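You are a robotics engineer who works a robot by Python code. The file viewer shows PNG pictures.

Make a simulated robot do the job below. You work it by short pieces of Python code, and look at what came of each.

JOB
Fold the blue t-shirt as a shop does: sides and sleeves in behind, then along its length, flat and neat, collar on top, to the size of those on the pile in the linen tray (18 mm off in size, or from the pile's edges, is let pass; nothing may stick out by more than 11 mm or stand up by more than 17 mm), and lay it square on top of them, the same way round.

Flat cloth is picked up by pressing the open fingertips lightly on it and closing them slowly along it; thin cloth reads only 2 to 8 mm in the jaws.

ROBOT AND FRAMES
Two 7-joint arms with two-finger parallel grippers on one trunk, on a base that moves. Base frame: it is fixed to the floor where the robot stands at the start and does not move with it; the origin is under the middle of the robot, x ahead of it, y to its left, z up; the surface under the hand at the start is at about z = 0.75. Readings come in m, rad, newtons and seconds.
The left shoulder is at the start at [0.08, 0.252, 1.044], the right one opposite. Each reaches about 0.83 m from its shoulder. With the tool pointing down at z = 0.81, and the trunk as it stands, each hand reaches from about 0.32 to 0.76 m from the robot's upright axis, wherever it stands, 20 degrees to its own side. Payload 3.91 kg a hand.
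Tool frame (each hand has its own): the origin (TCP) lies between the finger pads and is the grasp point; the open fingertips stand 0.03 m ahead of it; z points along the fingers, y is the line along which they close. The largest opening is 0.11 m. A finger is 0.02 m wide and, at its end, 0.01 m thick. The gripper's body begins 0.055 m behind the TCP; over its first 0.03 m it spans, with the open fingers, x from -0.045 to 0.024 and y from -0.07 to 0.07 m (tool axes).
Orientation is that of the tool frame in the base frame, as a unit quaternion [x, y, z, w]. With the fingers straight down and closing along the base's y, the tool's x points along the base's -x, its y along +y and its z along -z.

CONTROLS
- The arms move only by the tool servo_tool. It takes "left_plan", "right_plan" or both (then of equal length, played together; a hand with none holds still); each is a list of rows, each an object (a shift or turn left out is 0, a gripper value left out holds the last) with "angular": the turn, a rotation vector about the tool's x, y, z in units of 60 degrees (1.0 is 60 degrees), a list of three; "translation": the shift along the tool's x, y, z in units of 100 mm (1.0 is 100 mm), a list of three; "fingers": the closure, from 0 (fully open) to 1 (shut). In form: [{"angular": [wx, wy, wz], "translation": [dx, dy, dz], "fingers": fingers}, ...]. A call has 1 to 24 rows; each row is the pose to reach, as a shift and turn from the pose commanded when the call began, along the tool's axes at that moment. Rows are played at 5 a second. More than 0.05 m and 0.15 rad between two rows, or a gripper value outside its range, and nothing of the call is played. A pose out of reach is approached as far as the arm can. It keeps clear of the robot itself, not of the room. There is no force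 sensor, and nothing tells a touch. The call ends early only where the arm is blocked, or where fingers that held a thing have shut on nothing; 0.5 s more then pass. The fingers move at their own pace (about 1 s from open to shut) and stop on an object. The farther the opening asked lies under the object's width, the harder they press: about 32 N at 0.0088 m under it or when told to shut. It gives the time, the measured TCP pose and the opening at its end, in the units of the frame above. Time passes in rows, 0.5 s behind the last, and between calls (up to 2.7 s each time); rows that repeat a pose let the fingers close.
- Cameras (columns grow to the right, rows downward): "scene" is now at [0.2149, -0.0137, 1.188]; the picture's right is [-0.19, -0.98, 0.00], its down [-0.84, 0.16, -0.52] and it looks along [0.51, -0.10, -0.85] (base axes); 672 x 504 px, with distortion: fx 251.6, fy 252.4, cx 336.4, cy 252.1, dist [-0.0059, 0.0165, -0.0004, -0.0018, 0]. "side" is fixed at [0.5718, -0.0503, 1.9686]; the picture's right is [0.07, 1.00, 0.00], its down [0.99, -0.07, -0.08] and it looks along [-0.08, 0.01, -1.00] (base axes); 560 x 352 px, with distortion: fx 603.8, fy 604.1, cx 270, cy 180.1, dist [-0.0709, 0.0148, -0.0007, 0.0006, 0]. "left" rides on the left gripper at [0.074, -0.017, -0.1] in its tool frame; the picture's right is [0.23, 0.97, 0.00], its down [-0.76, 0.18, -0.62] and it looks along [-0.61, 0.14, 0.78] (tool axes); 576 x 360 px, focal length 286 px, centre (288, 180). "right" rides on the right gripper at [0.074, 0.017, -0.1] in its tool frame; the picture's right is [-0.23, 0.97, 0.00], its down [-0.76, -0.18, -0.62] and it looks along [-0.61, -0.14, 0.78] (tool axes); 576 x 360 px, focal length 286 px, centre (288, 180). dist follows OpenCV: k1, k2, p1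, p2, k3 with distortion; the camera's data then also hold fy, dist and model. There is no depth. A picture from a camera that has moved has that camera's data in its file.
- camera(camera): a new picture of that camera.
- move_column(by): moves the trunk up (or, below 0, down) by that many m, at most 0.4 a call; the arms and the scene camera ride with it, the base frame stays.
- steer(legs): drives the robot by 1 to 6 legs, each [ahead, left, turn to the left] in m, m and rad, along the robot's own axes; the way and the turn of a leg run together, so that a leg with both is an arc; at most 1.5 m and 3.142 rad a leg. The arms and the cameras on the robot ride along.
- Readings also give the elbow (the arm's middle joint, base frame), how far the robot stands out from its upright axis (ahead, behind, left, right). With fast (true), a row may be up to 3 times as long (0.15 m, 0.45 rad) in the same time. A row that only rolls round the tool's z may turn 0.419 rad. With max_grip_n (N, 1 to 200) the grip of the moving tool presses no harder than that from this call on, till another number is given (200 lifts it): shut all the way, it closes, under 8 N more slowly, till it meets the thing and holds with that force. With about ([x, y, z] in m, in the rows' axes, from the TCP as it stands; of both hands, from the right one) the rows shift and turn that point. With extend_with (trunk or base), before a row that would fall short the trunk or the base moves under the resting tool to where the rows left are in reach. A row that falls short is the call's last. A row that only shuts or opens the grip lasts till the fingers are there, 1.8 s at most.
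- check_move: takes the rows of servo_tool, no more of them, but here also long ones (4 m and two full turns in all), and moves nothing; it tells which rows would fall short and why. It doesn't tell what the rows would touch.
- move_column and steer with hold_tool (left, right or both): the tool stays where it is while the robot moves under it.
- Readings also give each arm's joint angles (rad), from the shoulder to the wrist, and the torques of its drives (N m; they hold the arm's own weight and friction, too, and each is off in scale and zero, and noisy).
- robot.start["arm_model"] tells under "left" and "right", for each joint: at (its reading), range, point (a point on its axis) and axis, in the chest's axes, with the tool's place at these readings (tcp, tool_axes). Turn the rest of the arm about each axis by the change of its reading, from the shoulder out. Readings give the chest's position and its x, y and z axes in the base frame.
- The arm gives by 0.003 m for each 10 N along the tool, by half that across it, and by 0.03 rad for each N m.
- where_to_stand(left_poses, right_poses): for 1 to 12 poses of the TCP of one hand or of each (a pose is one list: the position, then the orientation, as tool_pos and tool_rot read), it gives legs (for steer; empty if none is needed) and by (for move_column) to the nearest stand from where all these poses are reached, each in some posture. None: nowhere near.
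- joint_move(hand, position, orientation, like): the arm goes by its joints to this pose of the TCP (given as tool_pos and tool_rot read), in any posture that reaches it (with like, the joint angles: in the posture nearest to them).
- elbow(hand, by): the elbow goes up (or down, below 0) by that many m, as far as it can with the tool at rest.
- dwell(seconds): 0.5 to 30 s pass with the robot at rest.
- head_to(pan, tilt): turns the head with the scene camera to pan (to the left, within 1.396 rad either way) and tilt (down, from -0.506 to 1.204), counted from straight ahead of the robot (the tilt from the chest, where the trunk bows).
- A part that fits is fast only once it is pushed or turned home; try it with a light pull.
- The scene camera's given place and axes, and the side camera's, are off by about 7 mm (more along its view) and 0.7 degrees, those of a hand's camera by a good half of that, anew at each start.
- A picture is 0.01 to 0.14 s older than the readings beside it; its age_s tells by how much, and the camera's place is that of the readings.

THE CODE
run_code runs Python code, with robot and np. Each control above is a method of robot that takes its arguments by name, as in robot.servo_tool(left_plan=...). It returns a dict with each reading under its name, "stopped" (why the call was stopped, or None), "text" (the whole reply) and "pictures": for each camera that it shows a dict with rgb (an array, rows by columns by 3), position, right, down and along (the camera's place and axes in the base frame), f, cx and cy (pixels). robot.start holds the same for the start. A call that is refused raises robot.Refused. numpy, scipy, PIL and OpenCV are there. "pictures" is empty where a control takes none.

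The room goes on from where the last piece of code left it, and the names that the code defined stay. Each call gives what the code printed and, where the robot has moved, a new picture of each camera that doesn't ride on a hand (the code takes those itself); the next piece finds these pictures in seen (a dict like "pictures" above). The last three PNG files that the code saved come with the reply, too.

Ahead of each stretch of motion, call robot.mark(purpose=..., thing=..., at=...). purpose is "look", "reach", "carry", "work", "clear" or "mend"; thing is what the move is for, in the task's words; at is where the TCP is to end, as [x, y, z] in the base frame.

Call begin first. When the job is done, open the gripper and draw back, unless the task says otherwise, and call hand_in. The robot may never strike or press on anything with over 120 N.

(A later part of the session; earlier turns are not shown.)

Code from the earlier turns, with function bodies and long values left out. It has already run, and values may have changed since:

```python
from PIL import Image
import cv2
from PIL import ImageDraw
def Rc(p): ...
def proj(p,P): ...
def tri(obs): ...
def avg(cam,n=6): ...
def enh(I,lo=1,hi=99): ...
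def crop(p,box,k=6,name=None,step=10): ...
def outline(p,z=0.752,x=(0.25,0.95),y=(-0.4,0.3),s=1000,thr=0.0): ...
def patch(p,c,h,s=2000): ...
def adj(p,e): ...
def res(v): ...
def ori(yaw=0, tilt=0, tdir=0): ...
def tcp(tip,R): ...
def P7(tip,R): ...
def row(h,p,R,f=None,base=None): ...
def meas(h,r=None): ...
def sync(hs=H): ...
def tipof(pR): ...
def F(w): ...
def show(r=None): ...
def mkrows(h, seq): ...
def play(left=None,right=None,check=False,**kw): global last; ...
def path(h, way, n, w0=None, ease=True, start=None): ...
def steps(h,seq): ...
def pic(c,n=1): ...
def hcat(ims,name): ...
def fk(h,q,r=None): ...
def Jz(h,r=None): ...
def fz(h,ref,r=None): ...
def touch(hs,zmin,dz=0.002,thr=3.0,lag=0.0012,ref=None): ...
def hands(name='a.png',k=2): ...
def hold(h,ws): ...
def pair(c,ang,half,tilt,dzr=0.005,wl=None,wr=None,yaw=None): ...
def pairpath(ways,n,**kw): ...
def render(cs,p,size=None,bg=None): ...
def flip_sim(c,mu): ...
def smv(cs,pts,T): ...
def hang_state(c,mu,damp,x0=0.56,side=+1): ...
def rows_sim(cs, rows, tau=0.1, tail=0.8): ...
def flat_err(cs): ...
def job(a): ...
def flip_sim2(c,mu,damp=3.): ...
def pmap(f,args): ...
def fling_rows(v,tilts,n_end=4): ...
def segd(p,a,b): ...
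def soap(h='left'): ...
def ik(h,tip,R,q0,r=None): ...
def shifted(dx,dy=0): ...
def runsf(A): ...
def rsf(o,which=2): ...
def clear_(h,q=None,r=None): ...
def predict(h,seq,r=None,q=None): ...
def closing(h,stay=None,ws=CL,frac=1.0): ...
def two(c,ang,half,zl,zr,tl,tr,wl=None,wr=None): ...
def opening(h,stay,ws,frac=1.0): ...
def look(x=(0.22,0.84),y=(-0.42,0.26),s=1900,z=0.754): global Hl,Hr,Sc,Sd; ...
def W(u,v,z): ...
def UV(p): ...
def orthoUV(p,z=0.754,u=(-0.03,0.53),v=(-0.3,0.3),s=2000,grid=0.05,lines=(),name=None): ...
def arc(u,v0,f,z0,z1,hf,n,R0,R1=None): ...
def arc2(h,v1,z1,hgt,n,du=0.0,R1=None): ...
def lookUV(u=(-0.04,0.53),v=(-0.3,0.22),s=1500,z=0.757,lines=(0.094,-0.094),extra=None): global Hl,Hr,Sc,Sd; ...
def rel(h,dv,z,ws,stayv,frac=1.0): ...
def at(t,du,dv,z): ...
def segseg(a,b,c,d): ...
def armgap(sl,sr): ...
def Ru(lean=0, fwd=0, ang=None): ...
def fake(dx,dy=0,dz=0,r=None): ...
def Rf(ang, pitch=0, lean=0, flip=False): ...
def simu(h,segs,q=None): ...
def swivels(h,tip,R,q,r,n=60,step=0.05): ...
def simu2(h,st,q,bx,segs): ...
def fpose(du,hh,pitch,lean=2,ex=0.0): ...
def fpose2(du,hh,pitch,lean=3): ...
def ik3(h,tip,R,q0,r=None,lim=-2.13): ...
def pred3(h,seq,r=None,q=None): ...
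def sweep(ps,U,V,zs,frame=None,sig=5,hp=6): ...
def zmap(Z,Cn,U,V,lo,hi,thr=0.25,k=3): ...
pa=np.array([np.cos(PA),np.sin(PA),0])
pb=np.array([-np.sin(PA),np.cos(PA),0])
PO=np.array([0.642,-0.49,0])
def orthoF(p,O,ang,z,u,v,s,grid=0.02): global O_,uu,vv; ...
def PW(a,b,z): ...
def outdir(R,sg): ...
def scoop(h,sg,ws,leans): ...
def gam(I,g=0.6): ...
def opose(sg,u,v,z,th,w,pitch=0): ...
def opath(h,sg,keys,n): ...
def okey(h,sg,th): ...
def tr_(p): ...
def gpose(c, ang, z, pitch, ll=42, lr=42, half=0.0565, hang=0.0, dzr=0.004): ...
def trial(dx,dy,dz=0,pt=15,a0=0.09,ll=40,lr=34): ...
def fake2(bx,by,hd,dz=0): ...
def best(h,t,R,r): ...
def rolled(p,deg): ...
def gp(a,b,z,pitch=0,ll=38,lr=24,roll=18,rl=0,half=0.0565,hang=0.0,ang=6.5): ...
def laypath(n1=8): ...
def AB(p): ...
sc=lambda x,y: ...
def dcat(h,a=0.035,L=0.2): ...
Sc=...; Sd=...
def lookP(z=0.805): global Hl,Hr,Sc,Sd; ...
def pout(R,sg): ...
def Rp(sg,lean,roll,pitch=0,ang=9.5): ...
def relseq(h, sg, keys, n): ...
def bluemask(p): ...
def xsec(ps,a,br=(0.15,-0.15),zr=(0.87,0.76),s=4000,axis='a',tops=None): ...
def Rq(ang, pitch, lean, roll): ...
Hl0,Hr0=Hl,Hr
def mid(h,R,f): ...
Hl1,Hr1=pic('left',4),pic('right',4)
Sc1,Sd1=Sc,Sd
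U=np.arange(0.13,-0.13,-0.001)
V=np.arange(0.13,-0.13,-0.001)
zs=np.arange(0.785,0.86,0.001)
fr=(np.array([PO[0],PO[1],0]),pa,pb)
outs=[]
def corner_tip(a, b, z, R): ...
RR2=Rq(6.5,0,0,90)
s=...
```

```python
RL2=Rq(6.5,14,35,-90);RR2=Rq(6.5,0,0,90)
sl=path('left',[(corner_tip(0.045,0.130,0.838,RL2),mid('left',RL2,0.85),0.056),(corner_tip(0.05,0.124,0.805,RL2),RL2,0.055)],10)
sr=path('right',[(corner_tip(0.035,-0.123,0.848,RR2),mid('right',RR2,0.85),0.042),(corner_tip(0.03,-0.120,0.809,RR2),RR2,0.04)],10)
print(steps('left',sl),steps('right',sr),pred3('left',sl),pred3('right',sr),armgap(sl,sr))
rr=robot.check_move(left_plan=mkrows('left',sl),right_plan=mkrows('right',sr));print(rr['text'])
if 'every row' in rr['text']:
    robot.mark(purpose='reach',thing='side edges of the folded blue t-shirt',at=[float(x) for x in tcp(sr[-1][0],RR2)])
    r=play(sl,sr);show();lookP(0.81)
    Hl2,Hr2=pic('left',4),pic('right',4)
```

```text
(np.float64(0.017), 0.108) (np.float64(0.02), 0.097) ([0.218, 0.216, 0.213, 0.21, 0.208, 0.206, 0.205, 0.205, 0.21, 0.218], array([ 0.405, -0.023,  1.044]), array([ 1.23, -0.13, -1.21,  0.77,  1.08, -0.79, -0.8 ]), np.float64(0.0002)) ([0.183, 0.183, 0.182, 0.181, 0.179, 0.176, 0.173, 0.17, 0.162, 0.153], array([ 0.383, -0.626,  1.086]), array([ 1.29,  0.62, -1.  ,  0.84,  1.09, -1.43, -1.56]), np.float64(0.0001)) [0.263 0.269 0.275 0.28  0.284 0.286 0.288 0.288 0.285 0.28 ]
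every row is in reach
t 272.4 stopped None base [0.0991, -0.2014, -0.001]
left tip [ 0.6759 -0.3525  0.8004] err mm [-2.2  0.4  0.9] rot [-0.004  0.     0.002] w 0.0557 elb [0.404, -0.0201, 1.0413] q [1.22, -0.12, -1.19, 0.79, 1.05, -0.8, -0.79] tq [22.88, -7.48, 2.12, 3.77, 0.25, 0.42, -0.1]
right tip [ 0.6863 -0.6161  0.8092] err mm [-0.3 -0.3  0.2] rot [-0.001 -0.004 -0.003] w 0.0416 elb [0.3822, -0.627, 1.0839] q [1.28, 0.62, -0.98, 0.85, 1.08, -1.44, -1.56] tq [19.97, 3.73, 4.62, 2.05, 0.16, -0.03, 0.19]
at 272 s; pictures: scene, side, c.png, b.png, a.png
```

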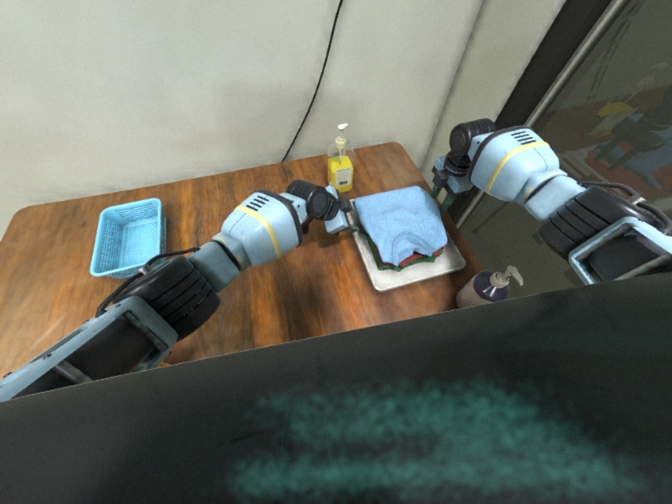

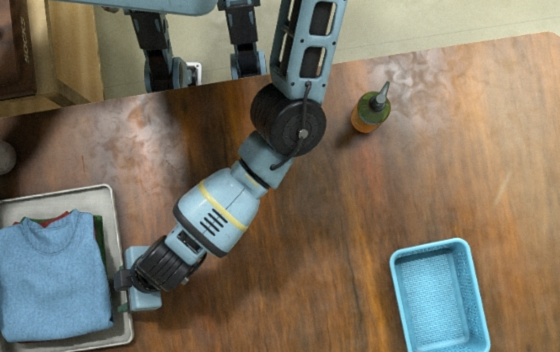

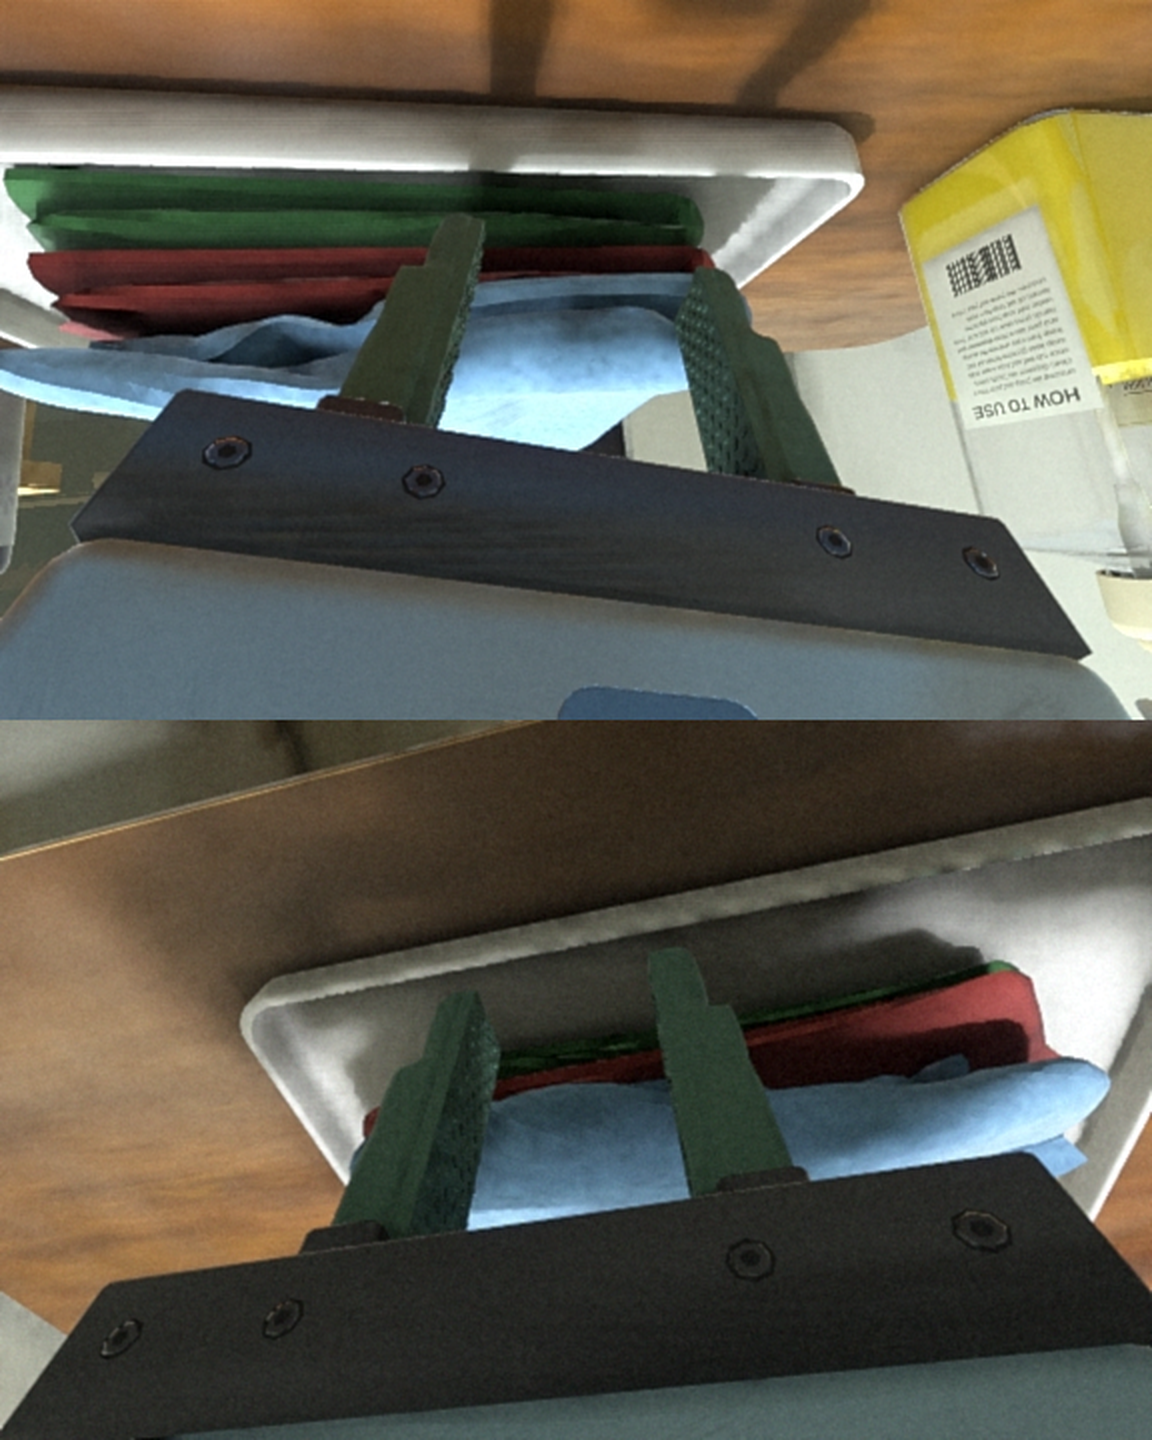

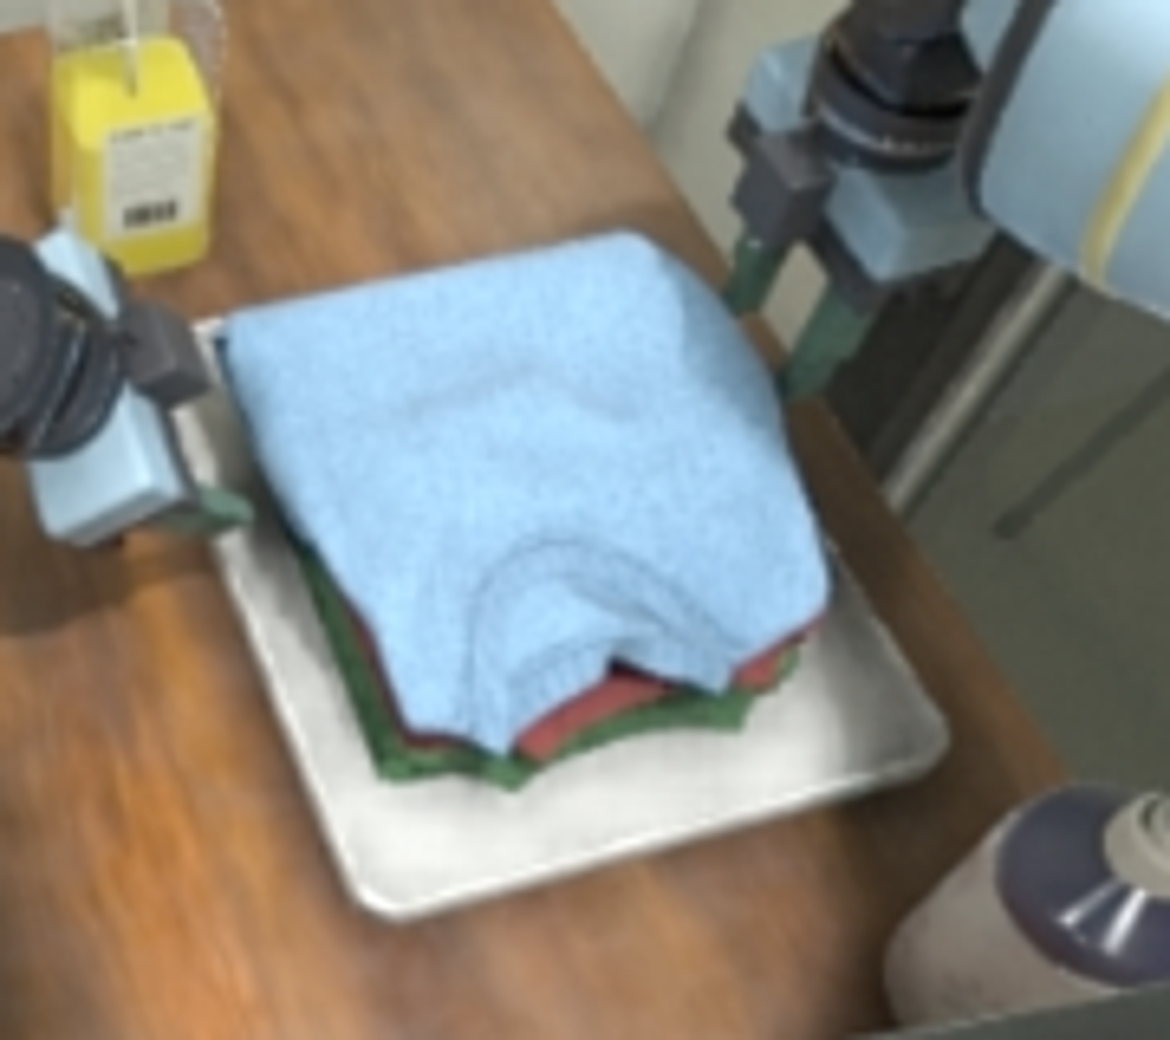

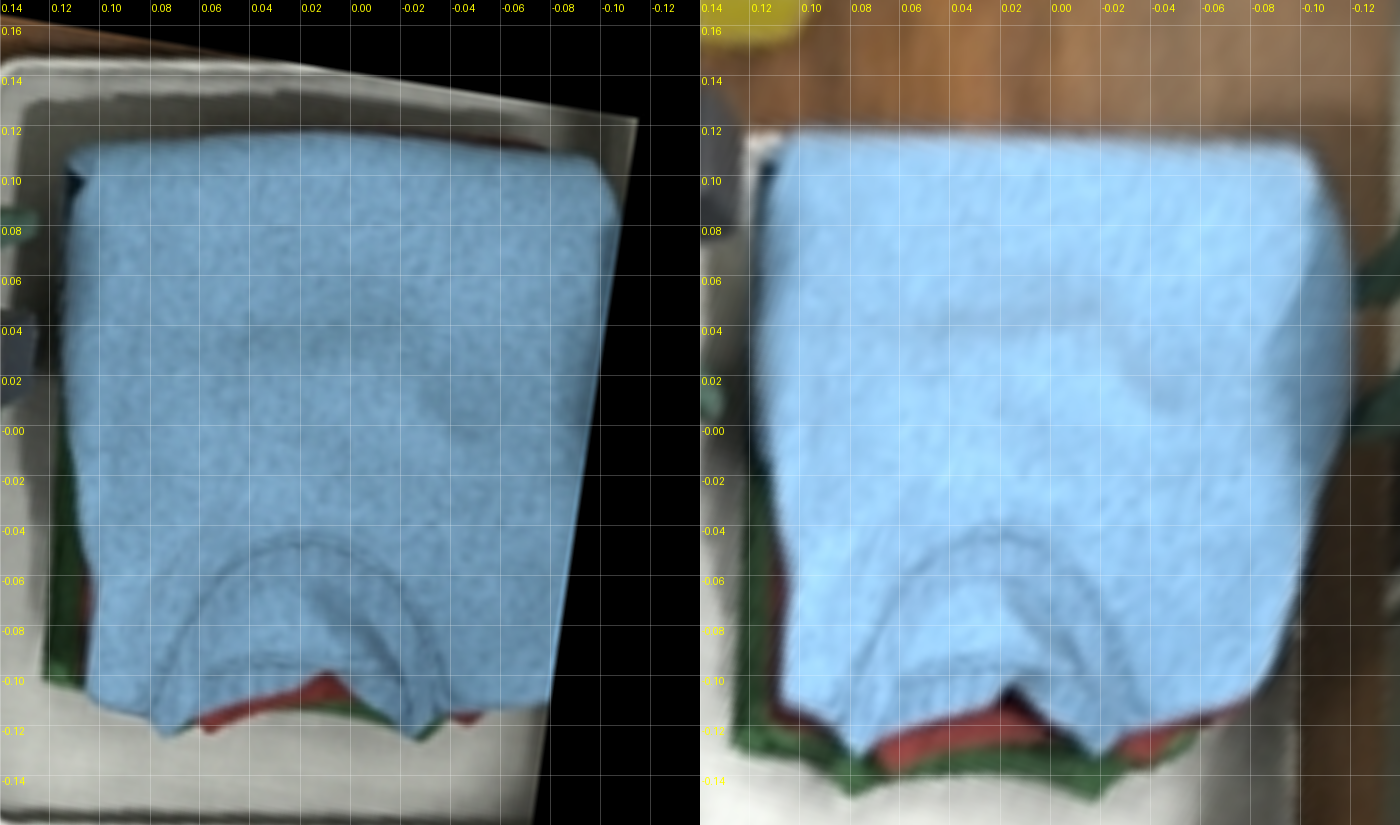

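```python
def elev(p,b,ar=(-0.14,0.14),zr=(0.85,0.75),s=5000,g=0.65):
    A=np.linspace(ar[0],ar[1],int(abs(ar[1]-ar[0])*s));Z=np.linspace(zr[0],zr[1],int(abs(zr[1]-zr[0])*s))
    ZZ,AA=np.meshgrid(Z,A,indexing='ij');P=PO+b*pb+AA[...,None]*pa+ZZ[...,None]*np.array([0,0,1.])
    uv=proj(p,P).astype(np.float32);I=Image.fromarray(cv2.remap(gam(p['rgb'],g),uv[...,0],uv[...,1],cv2.INTER_CUBIC));d=ImageDraw.Draw(I,'RGBA')
    for a in np.arange(-0.14,0.141,0.02):
        x=(a-ar[0])/(ar[1]-ar[0])*len(A);d.line([(x,0),(x,len(Z))],fill=(255,255,255,70));d.text((x+2,0),'%.2f'%a,fill=(255,255,0))
    for z in np.arange(0.75,0.871,0.01):
        y=(z-zr[0])/(zr[1]-zr[0])*len(Z);d.line([(0,y),(len(A),y)],fill=(255,255,255,70));d.text((0,y),'%.2f'%z,fill=(255,255,0))
    return np.array(I)
Image.fromarray(np.vstack([elev(Hl2,0.108),elev(Hr2,-0.105),elev(Hr0,-0.1)])).save('a.png')
ps=[Hl2,Hr2,Sc,Sd,Hl1,Hr1]
Image.fromarray(np.vstack([xsec(ps,a,zr=(0.85,0.77)) for a in (0.07,0.05,0.03,0.015)])).save('b.png')
print(AB(Hl2['position']),Hl2['position'][2],AB(Hr2['position']),Hr2['position'][2])
```

```text
[0.0149 0.274 ] 0.8625167288468252 [ 0.0099 -0.202 ] 0.9319752825272463
at 272 s; pictures: a.png, b.png
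```

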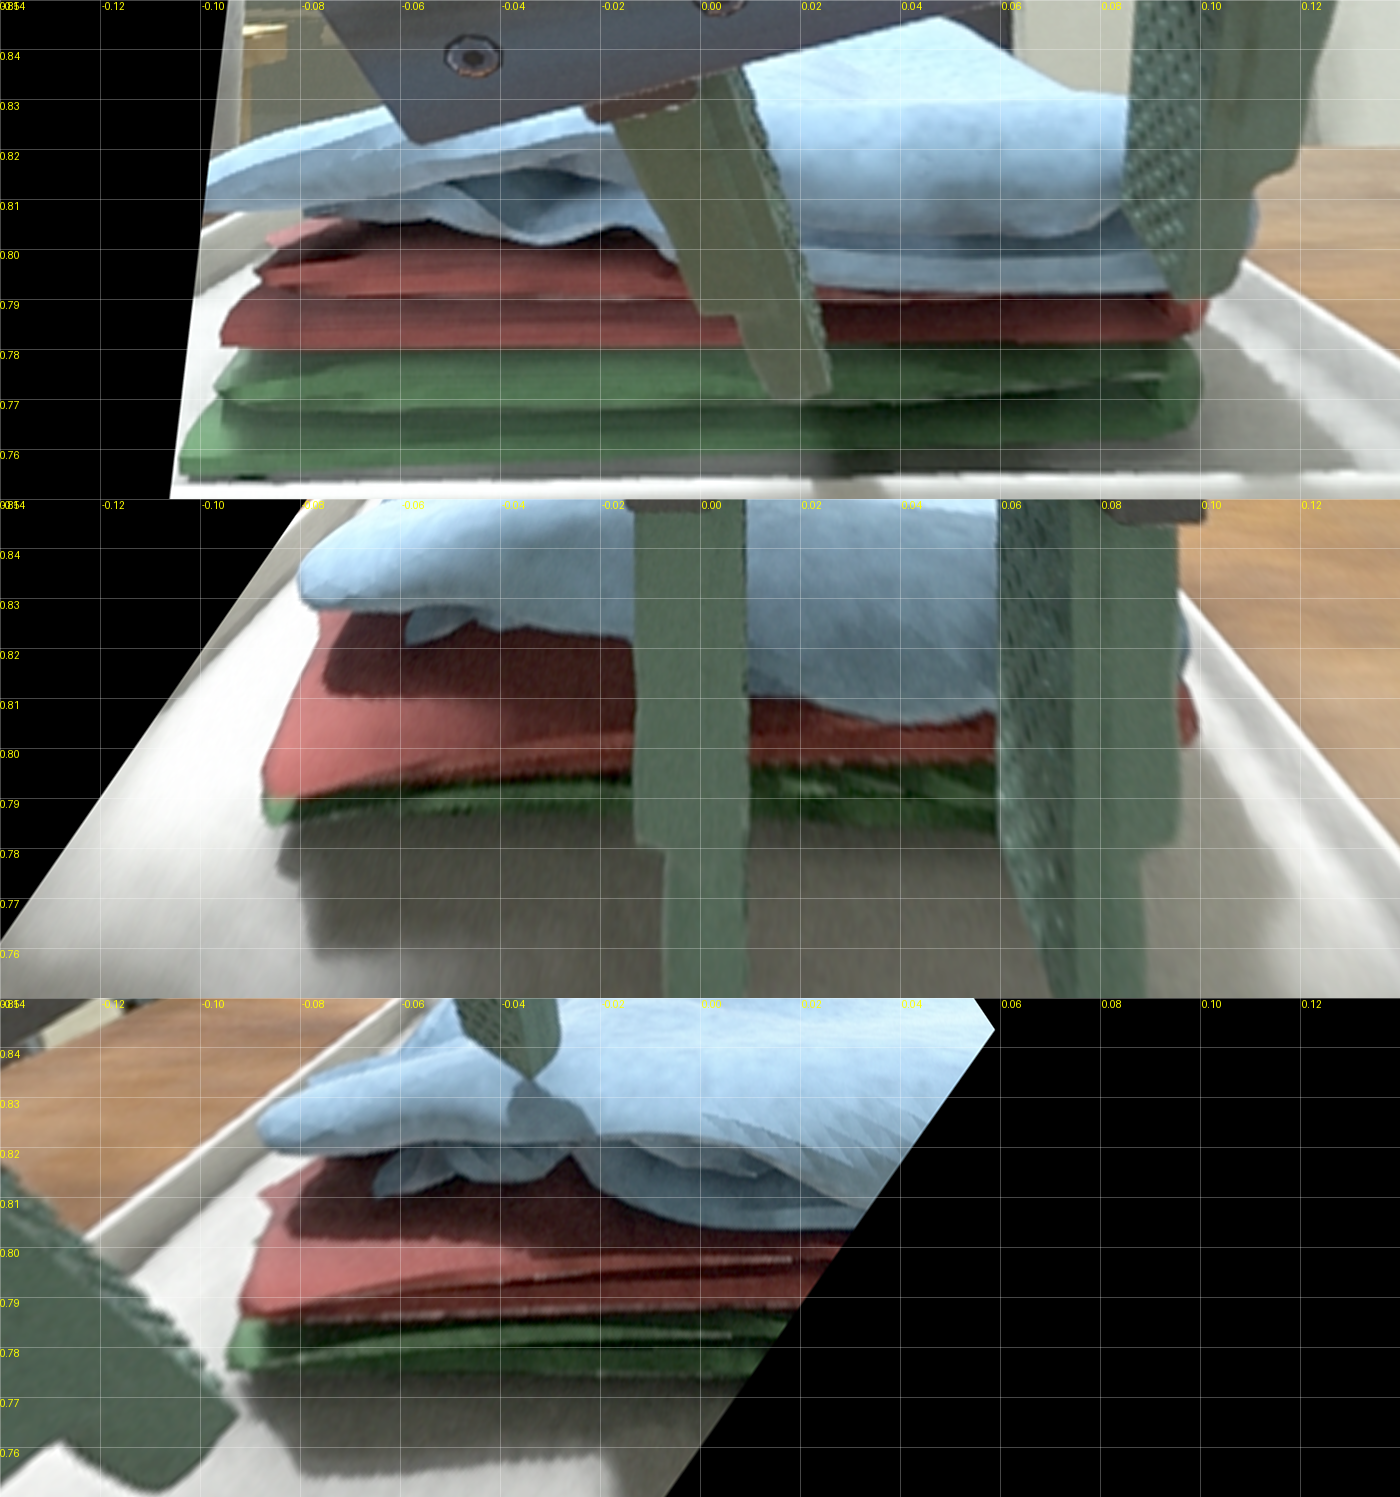

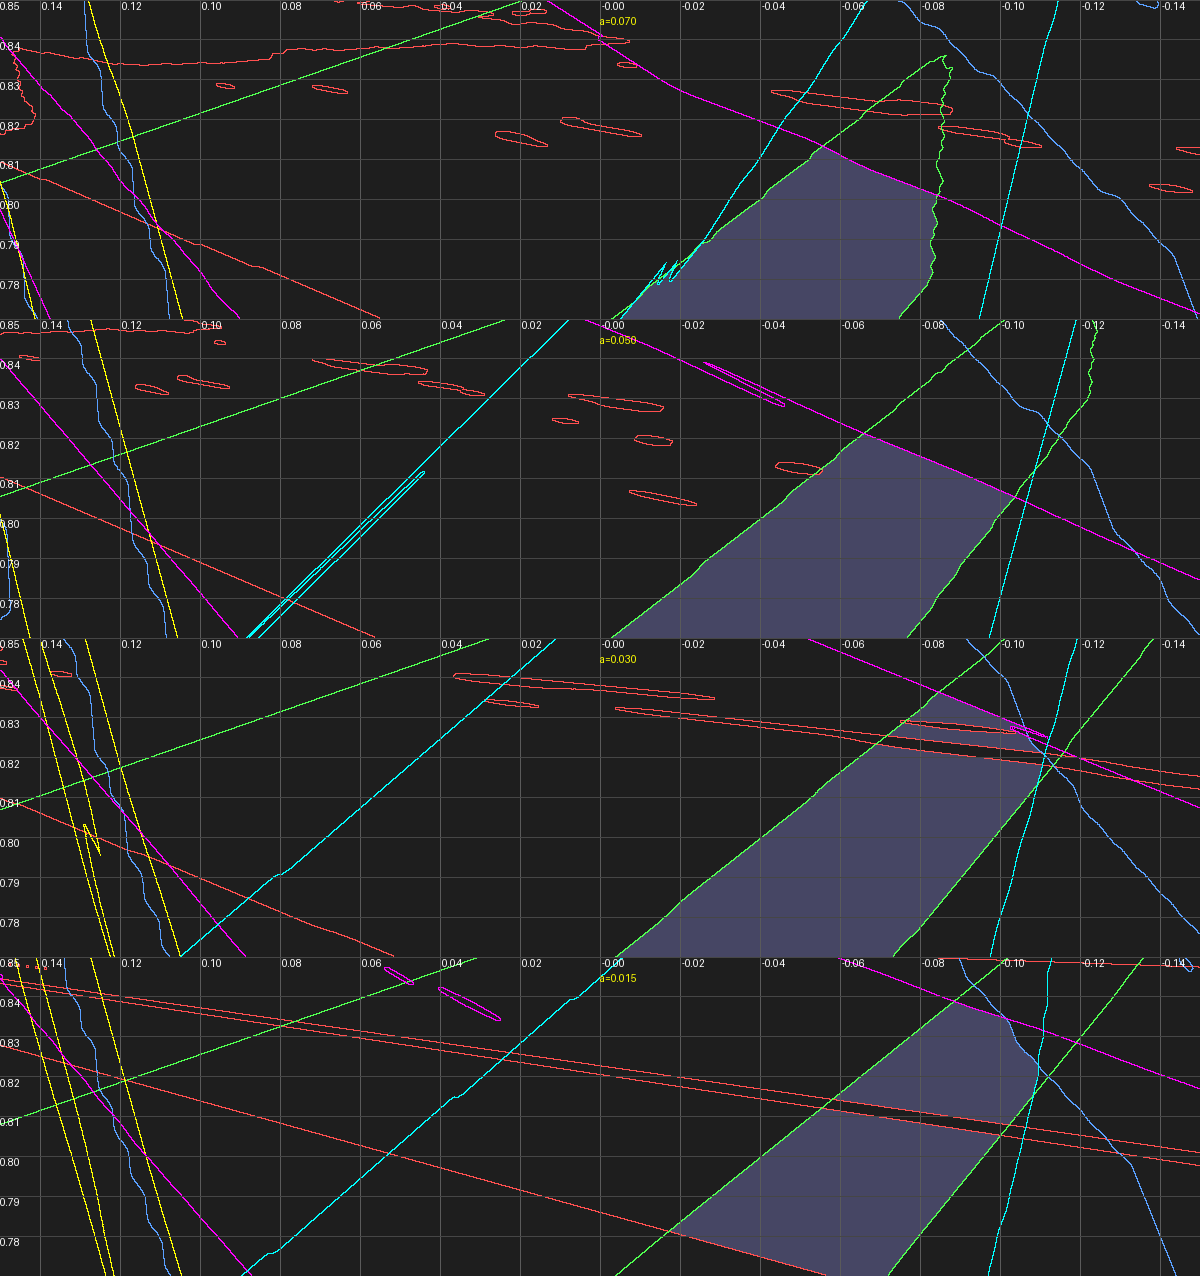

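```python
sl=path('left',[(corner_tip(0.052,0.090,0.8065,RL2),RL2,None)],6)
sr=path('right',[(corner_tip(0.03,-0.109,0.807,RR2),RR2,None),(corner_tip(0.03,-0.090,0.802,RR2),RR2,None)],6)
robot.mark(purpose='work',thing='square the side edges of the blue t-shirt',at=[float(x) for x in tcp(sr[-1][0],RR2)])
r=play(sl,sr);show();lookP(0.815)
```

```text
t 274.2 stopped None base [0.0991, -0.2014, -0.001]
left tip [ 0.6809 -0.3863  0.8017] err mm [-3.   0.2  0.7] rot [-0.003 -0.001 -0.002] w 0.0557 elb [0.399, -0.072, 1.063] q [1.26, -0.29, -1.16, 0.53, 1.1, -0.75, -0.91] tq [23.61, -10.29, 1.68, 3.45, 0.55, 0.44, -0.15]
right tip [ 0.6831 -0.5856  0.8024] err mm [-0.   0.4  0.4] rot [-0.001 -0.001 -0.   ] w 0.0387 elb [0.3822, -0.623, 1.08] q [1.27, 0.61, -1.03, 0.92, 1.09, -1.43, -1.47] tq [19.64, 3.09, 4.69, 1.45, 0.16, -0.13, 0.13]
at 274 s; pictures: scene, side, c.png, b.png, a.png
```

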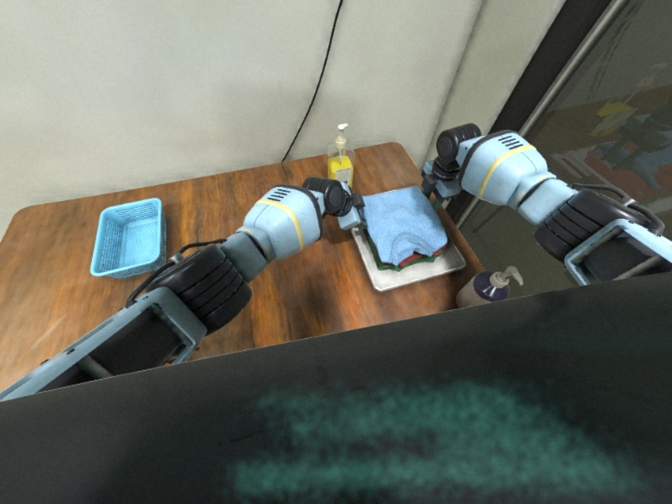

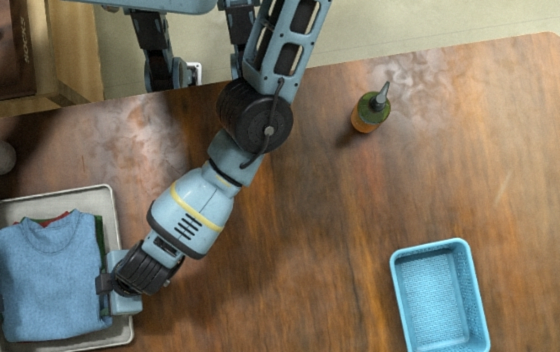

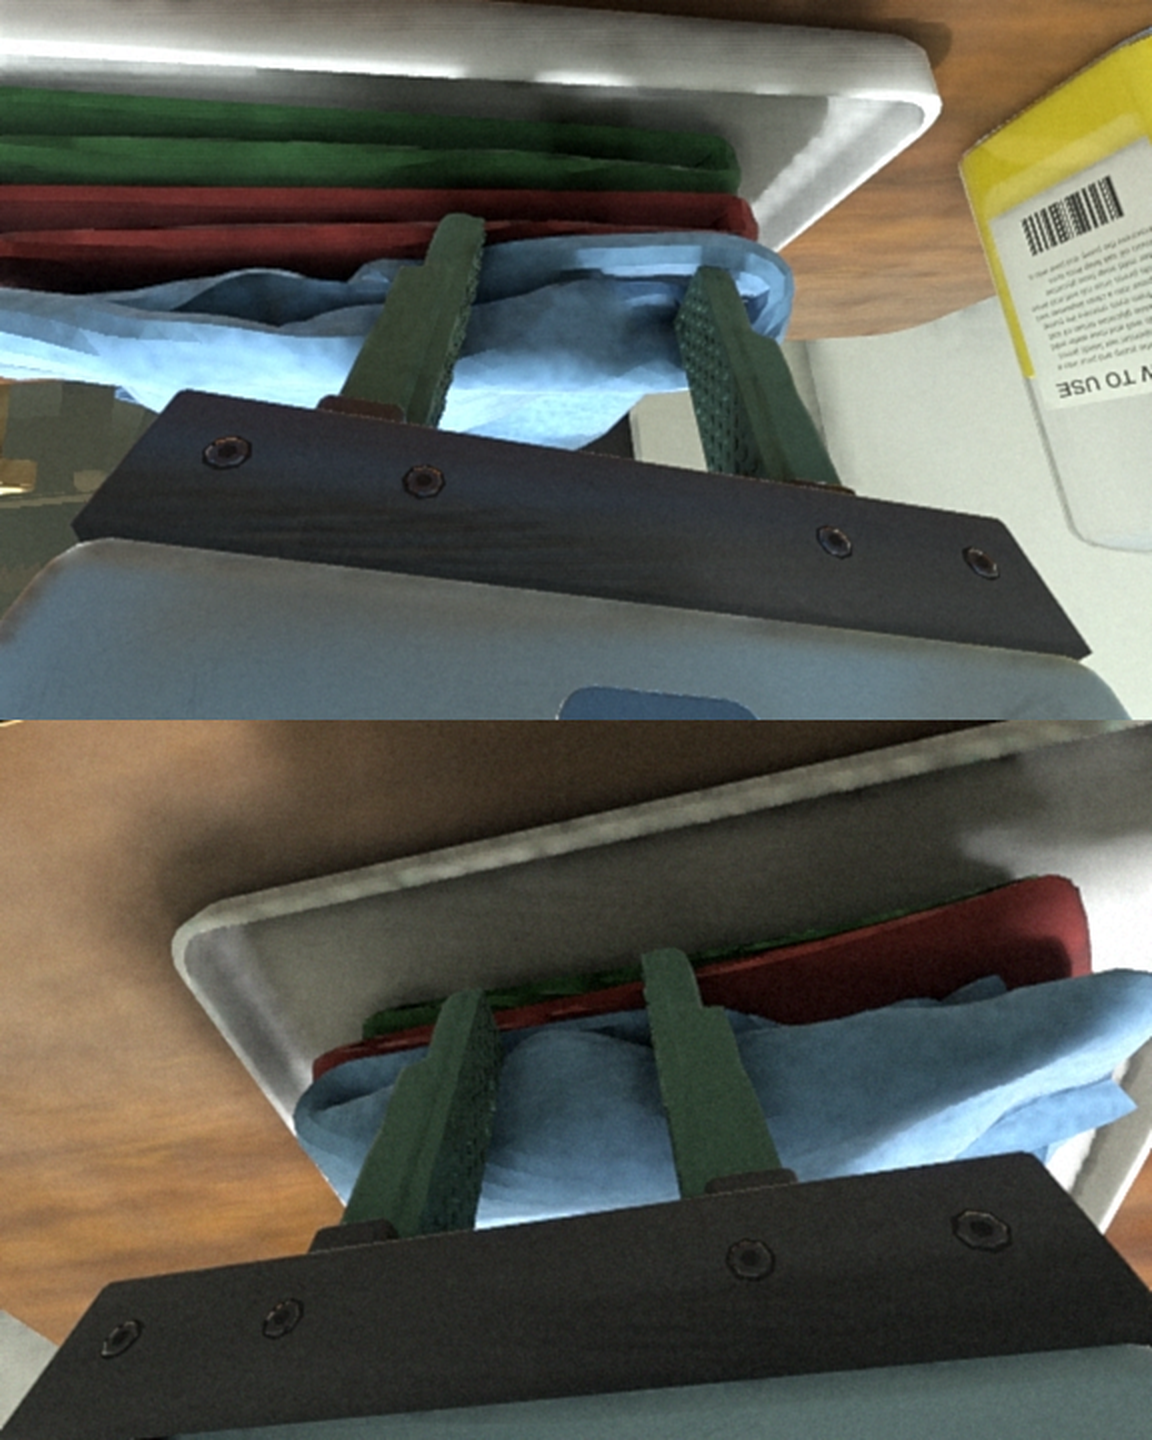

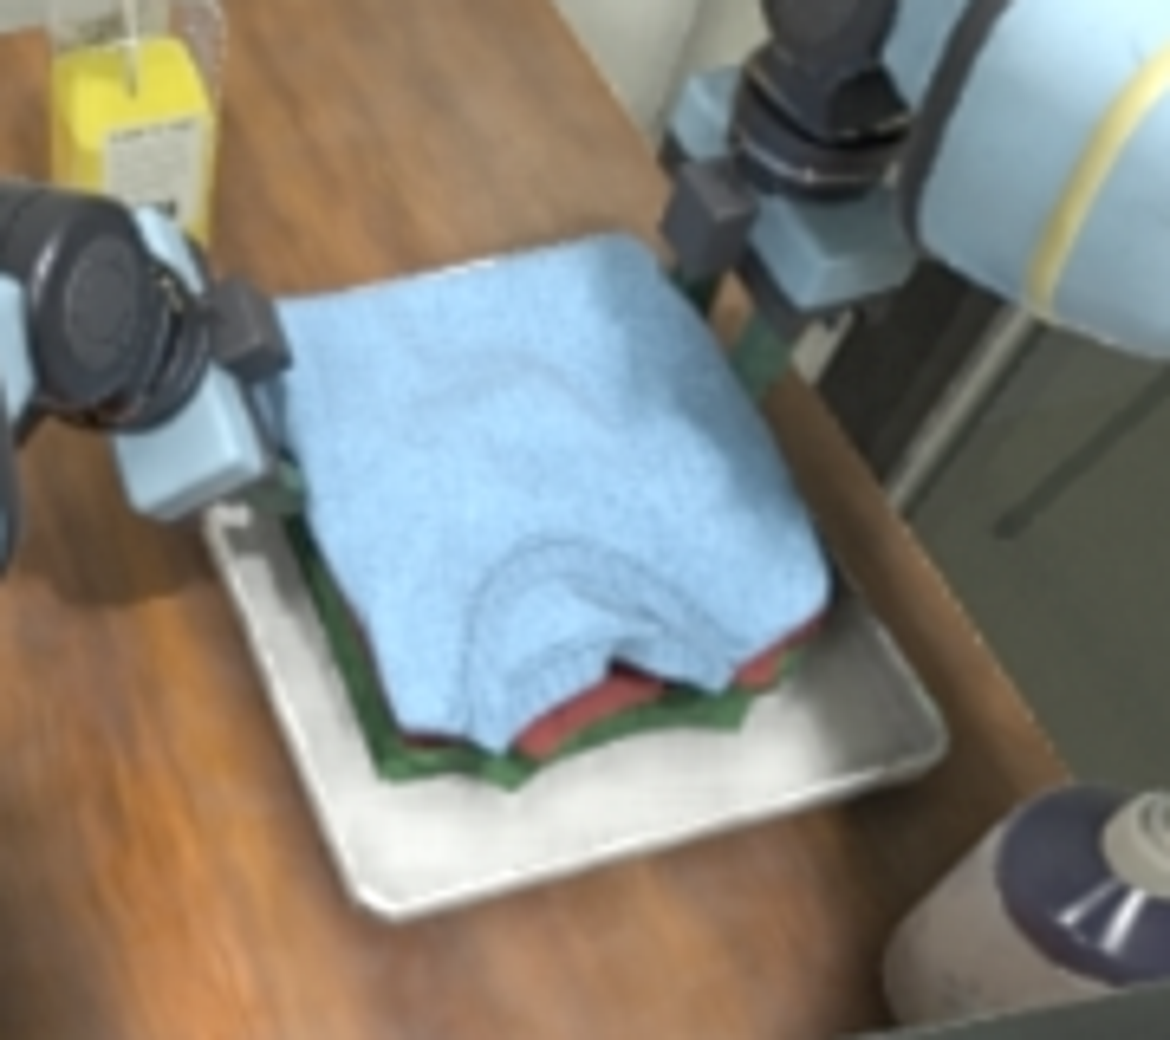

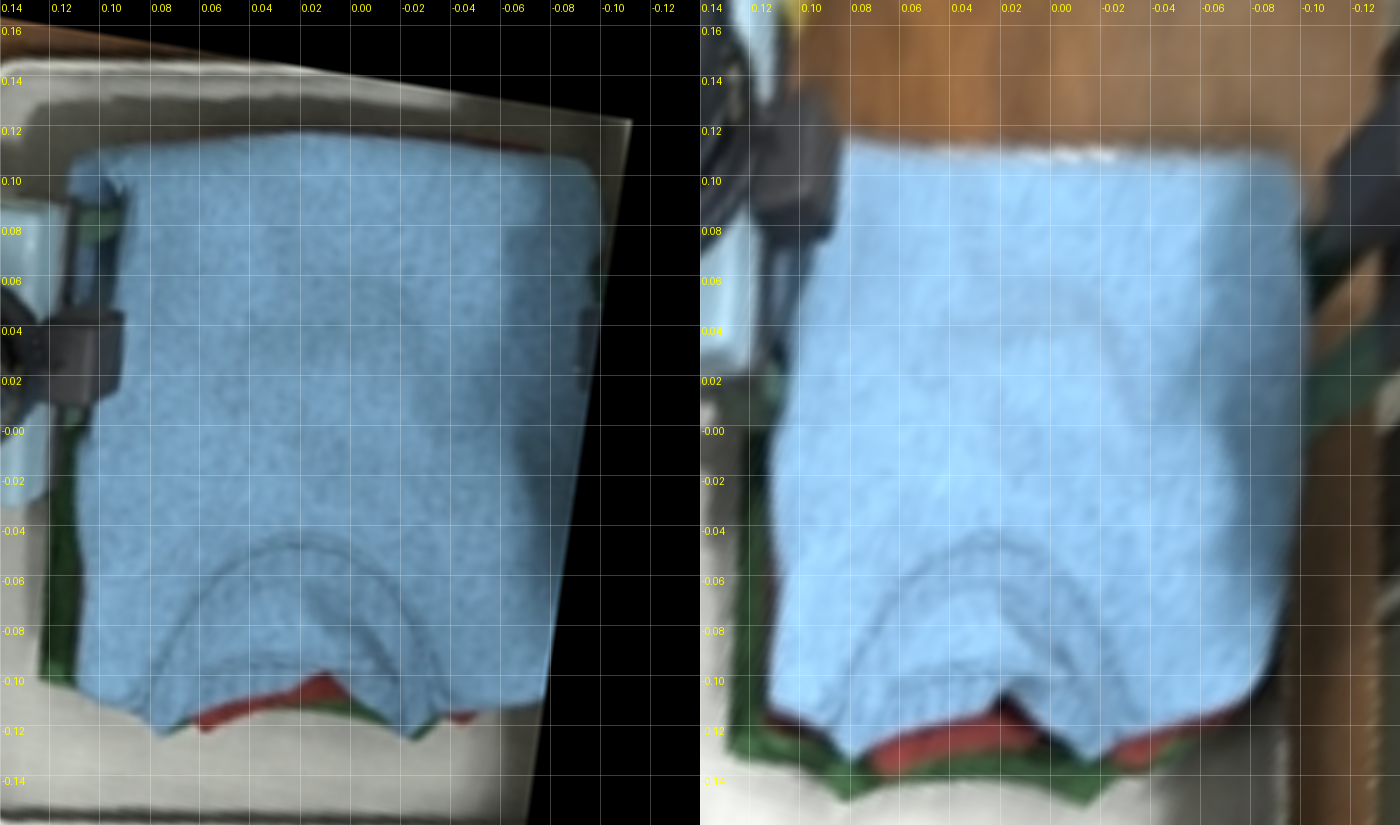

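```python
sl=path('left',[(corner_tip(0.052,0.122,0.8065,RL2),RL2,None)],5)
sr=path('right',[(corner_tip(0.03,-0.120,0.803,RR2),RR2,None)],5)
robot.mark(purpose='clear',thing='side edges of the blue t-shirt',at=[float(x) for x in tcp(sr[-1][0],RR2)])
r=play(sl,sr);show();lookP(0.815)
Hl3,Hr3=pic('left',4),pic('right',4)
Image.fromarray(np.vstack([elev(Hl3,0.108),elev(Hl2,0.108),elev(Hr3,-0.105),elev(Hr2,-0.105)])).save('c.png')
```

```text
t 275.5 stopped None base [0.0991, -0.2014, -0.001]
left tip [ 0.6774 -0.3545  0.8021] err mm [-2.9  0.2  1.1] rot [-0.003 -0.001 -0.002] w 0.0557 elb [0.4034, -0.0239, 1.042] q [1.22, -0.14, -1.18, 0.78, 1.05, -0.8, -0.8] tq [23.57, -8.31, 2.1, 3.76, 0.42, 0.47, -0.18]
right tip [ 0.6867 -0.616   0.8041] err mm [ 0.2 -0.2  1.1] rot [-0.001 -0.001 -0.   ] w 0.0387 elb [0.384, -0.625, 1.0859] q [1.29, 0.61, -1.02, 0.82, 1.1, -1.41, -1.57] tq [20.25, 3.42, 4.21, 0.86, 0.09, -0.25, 0.19]
at 276 s; pictures: scene, side, b.png, a.png, c.png
```

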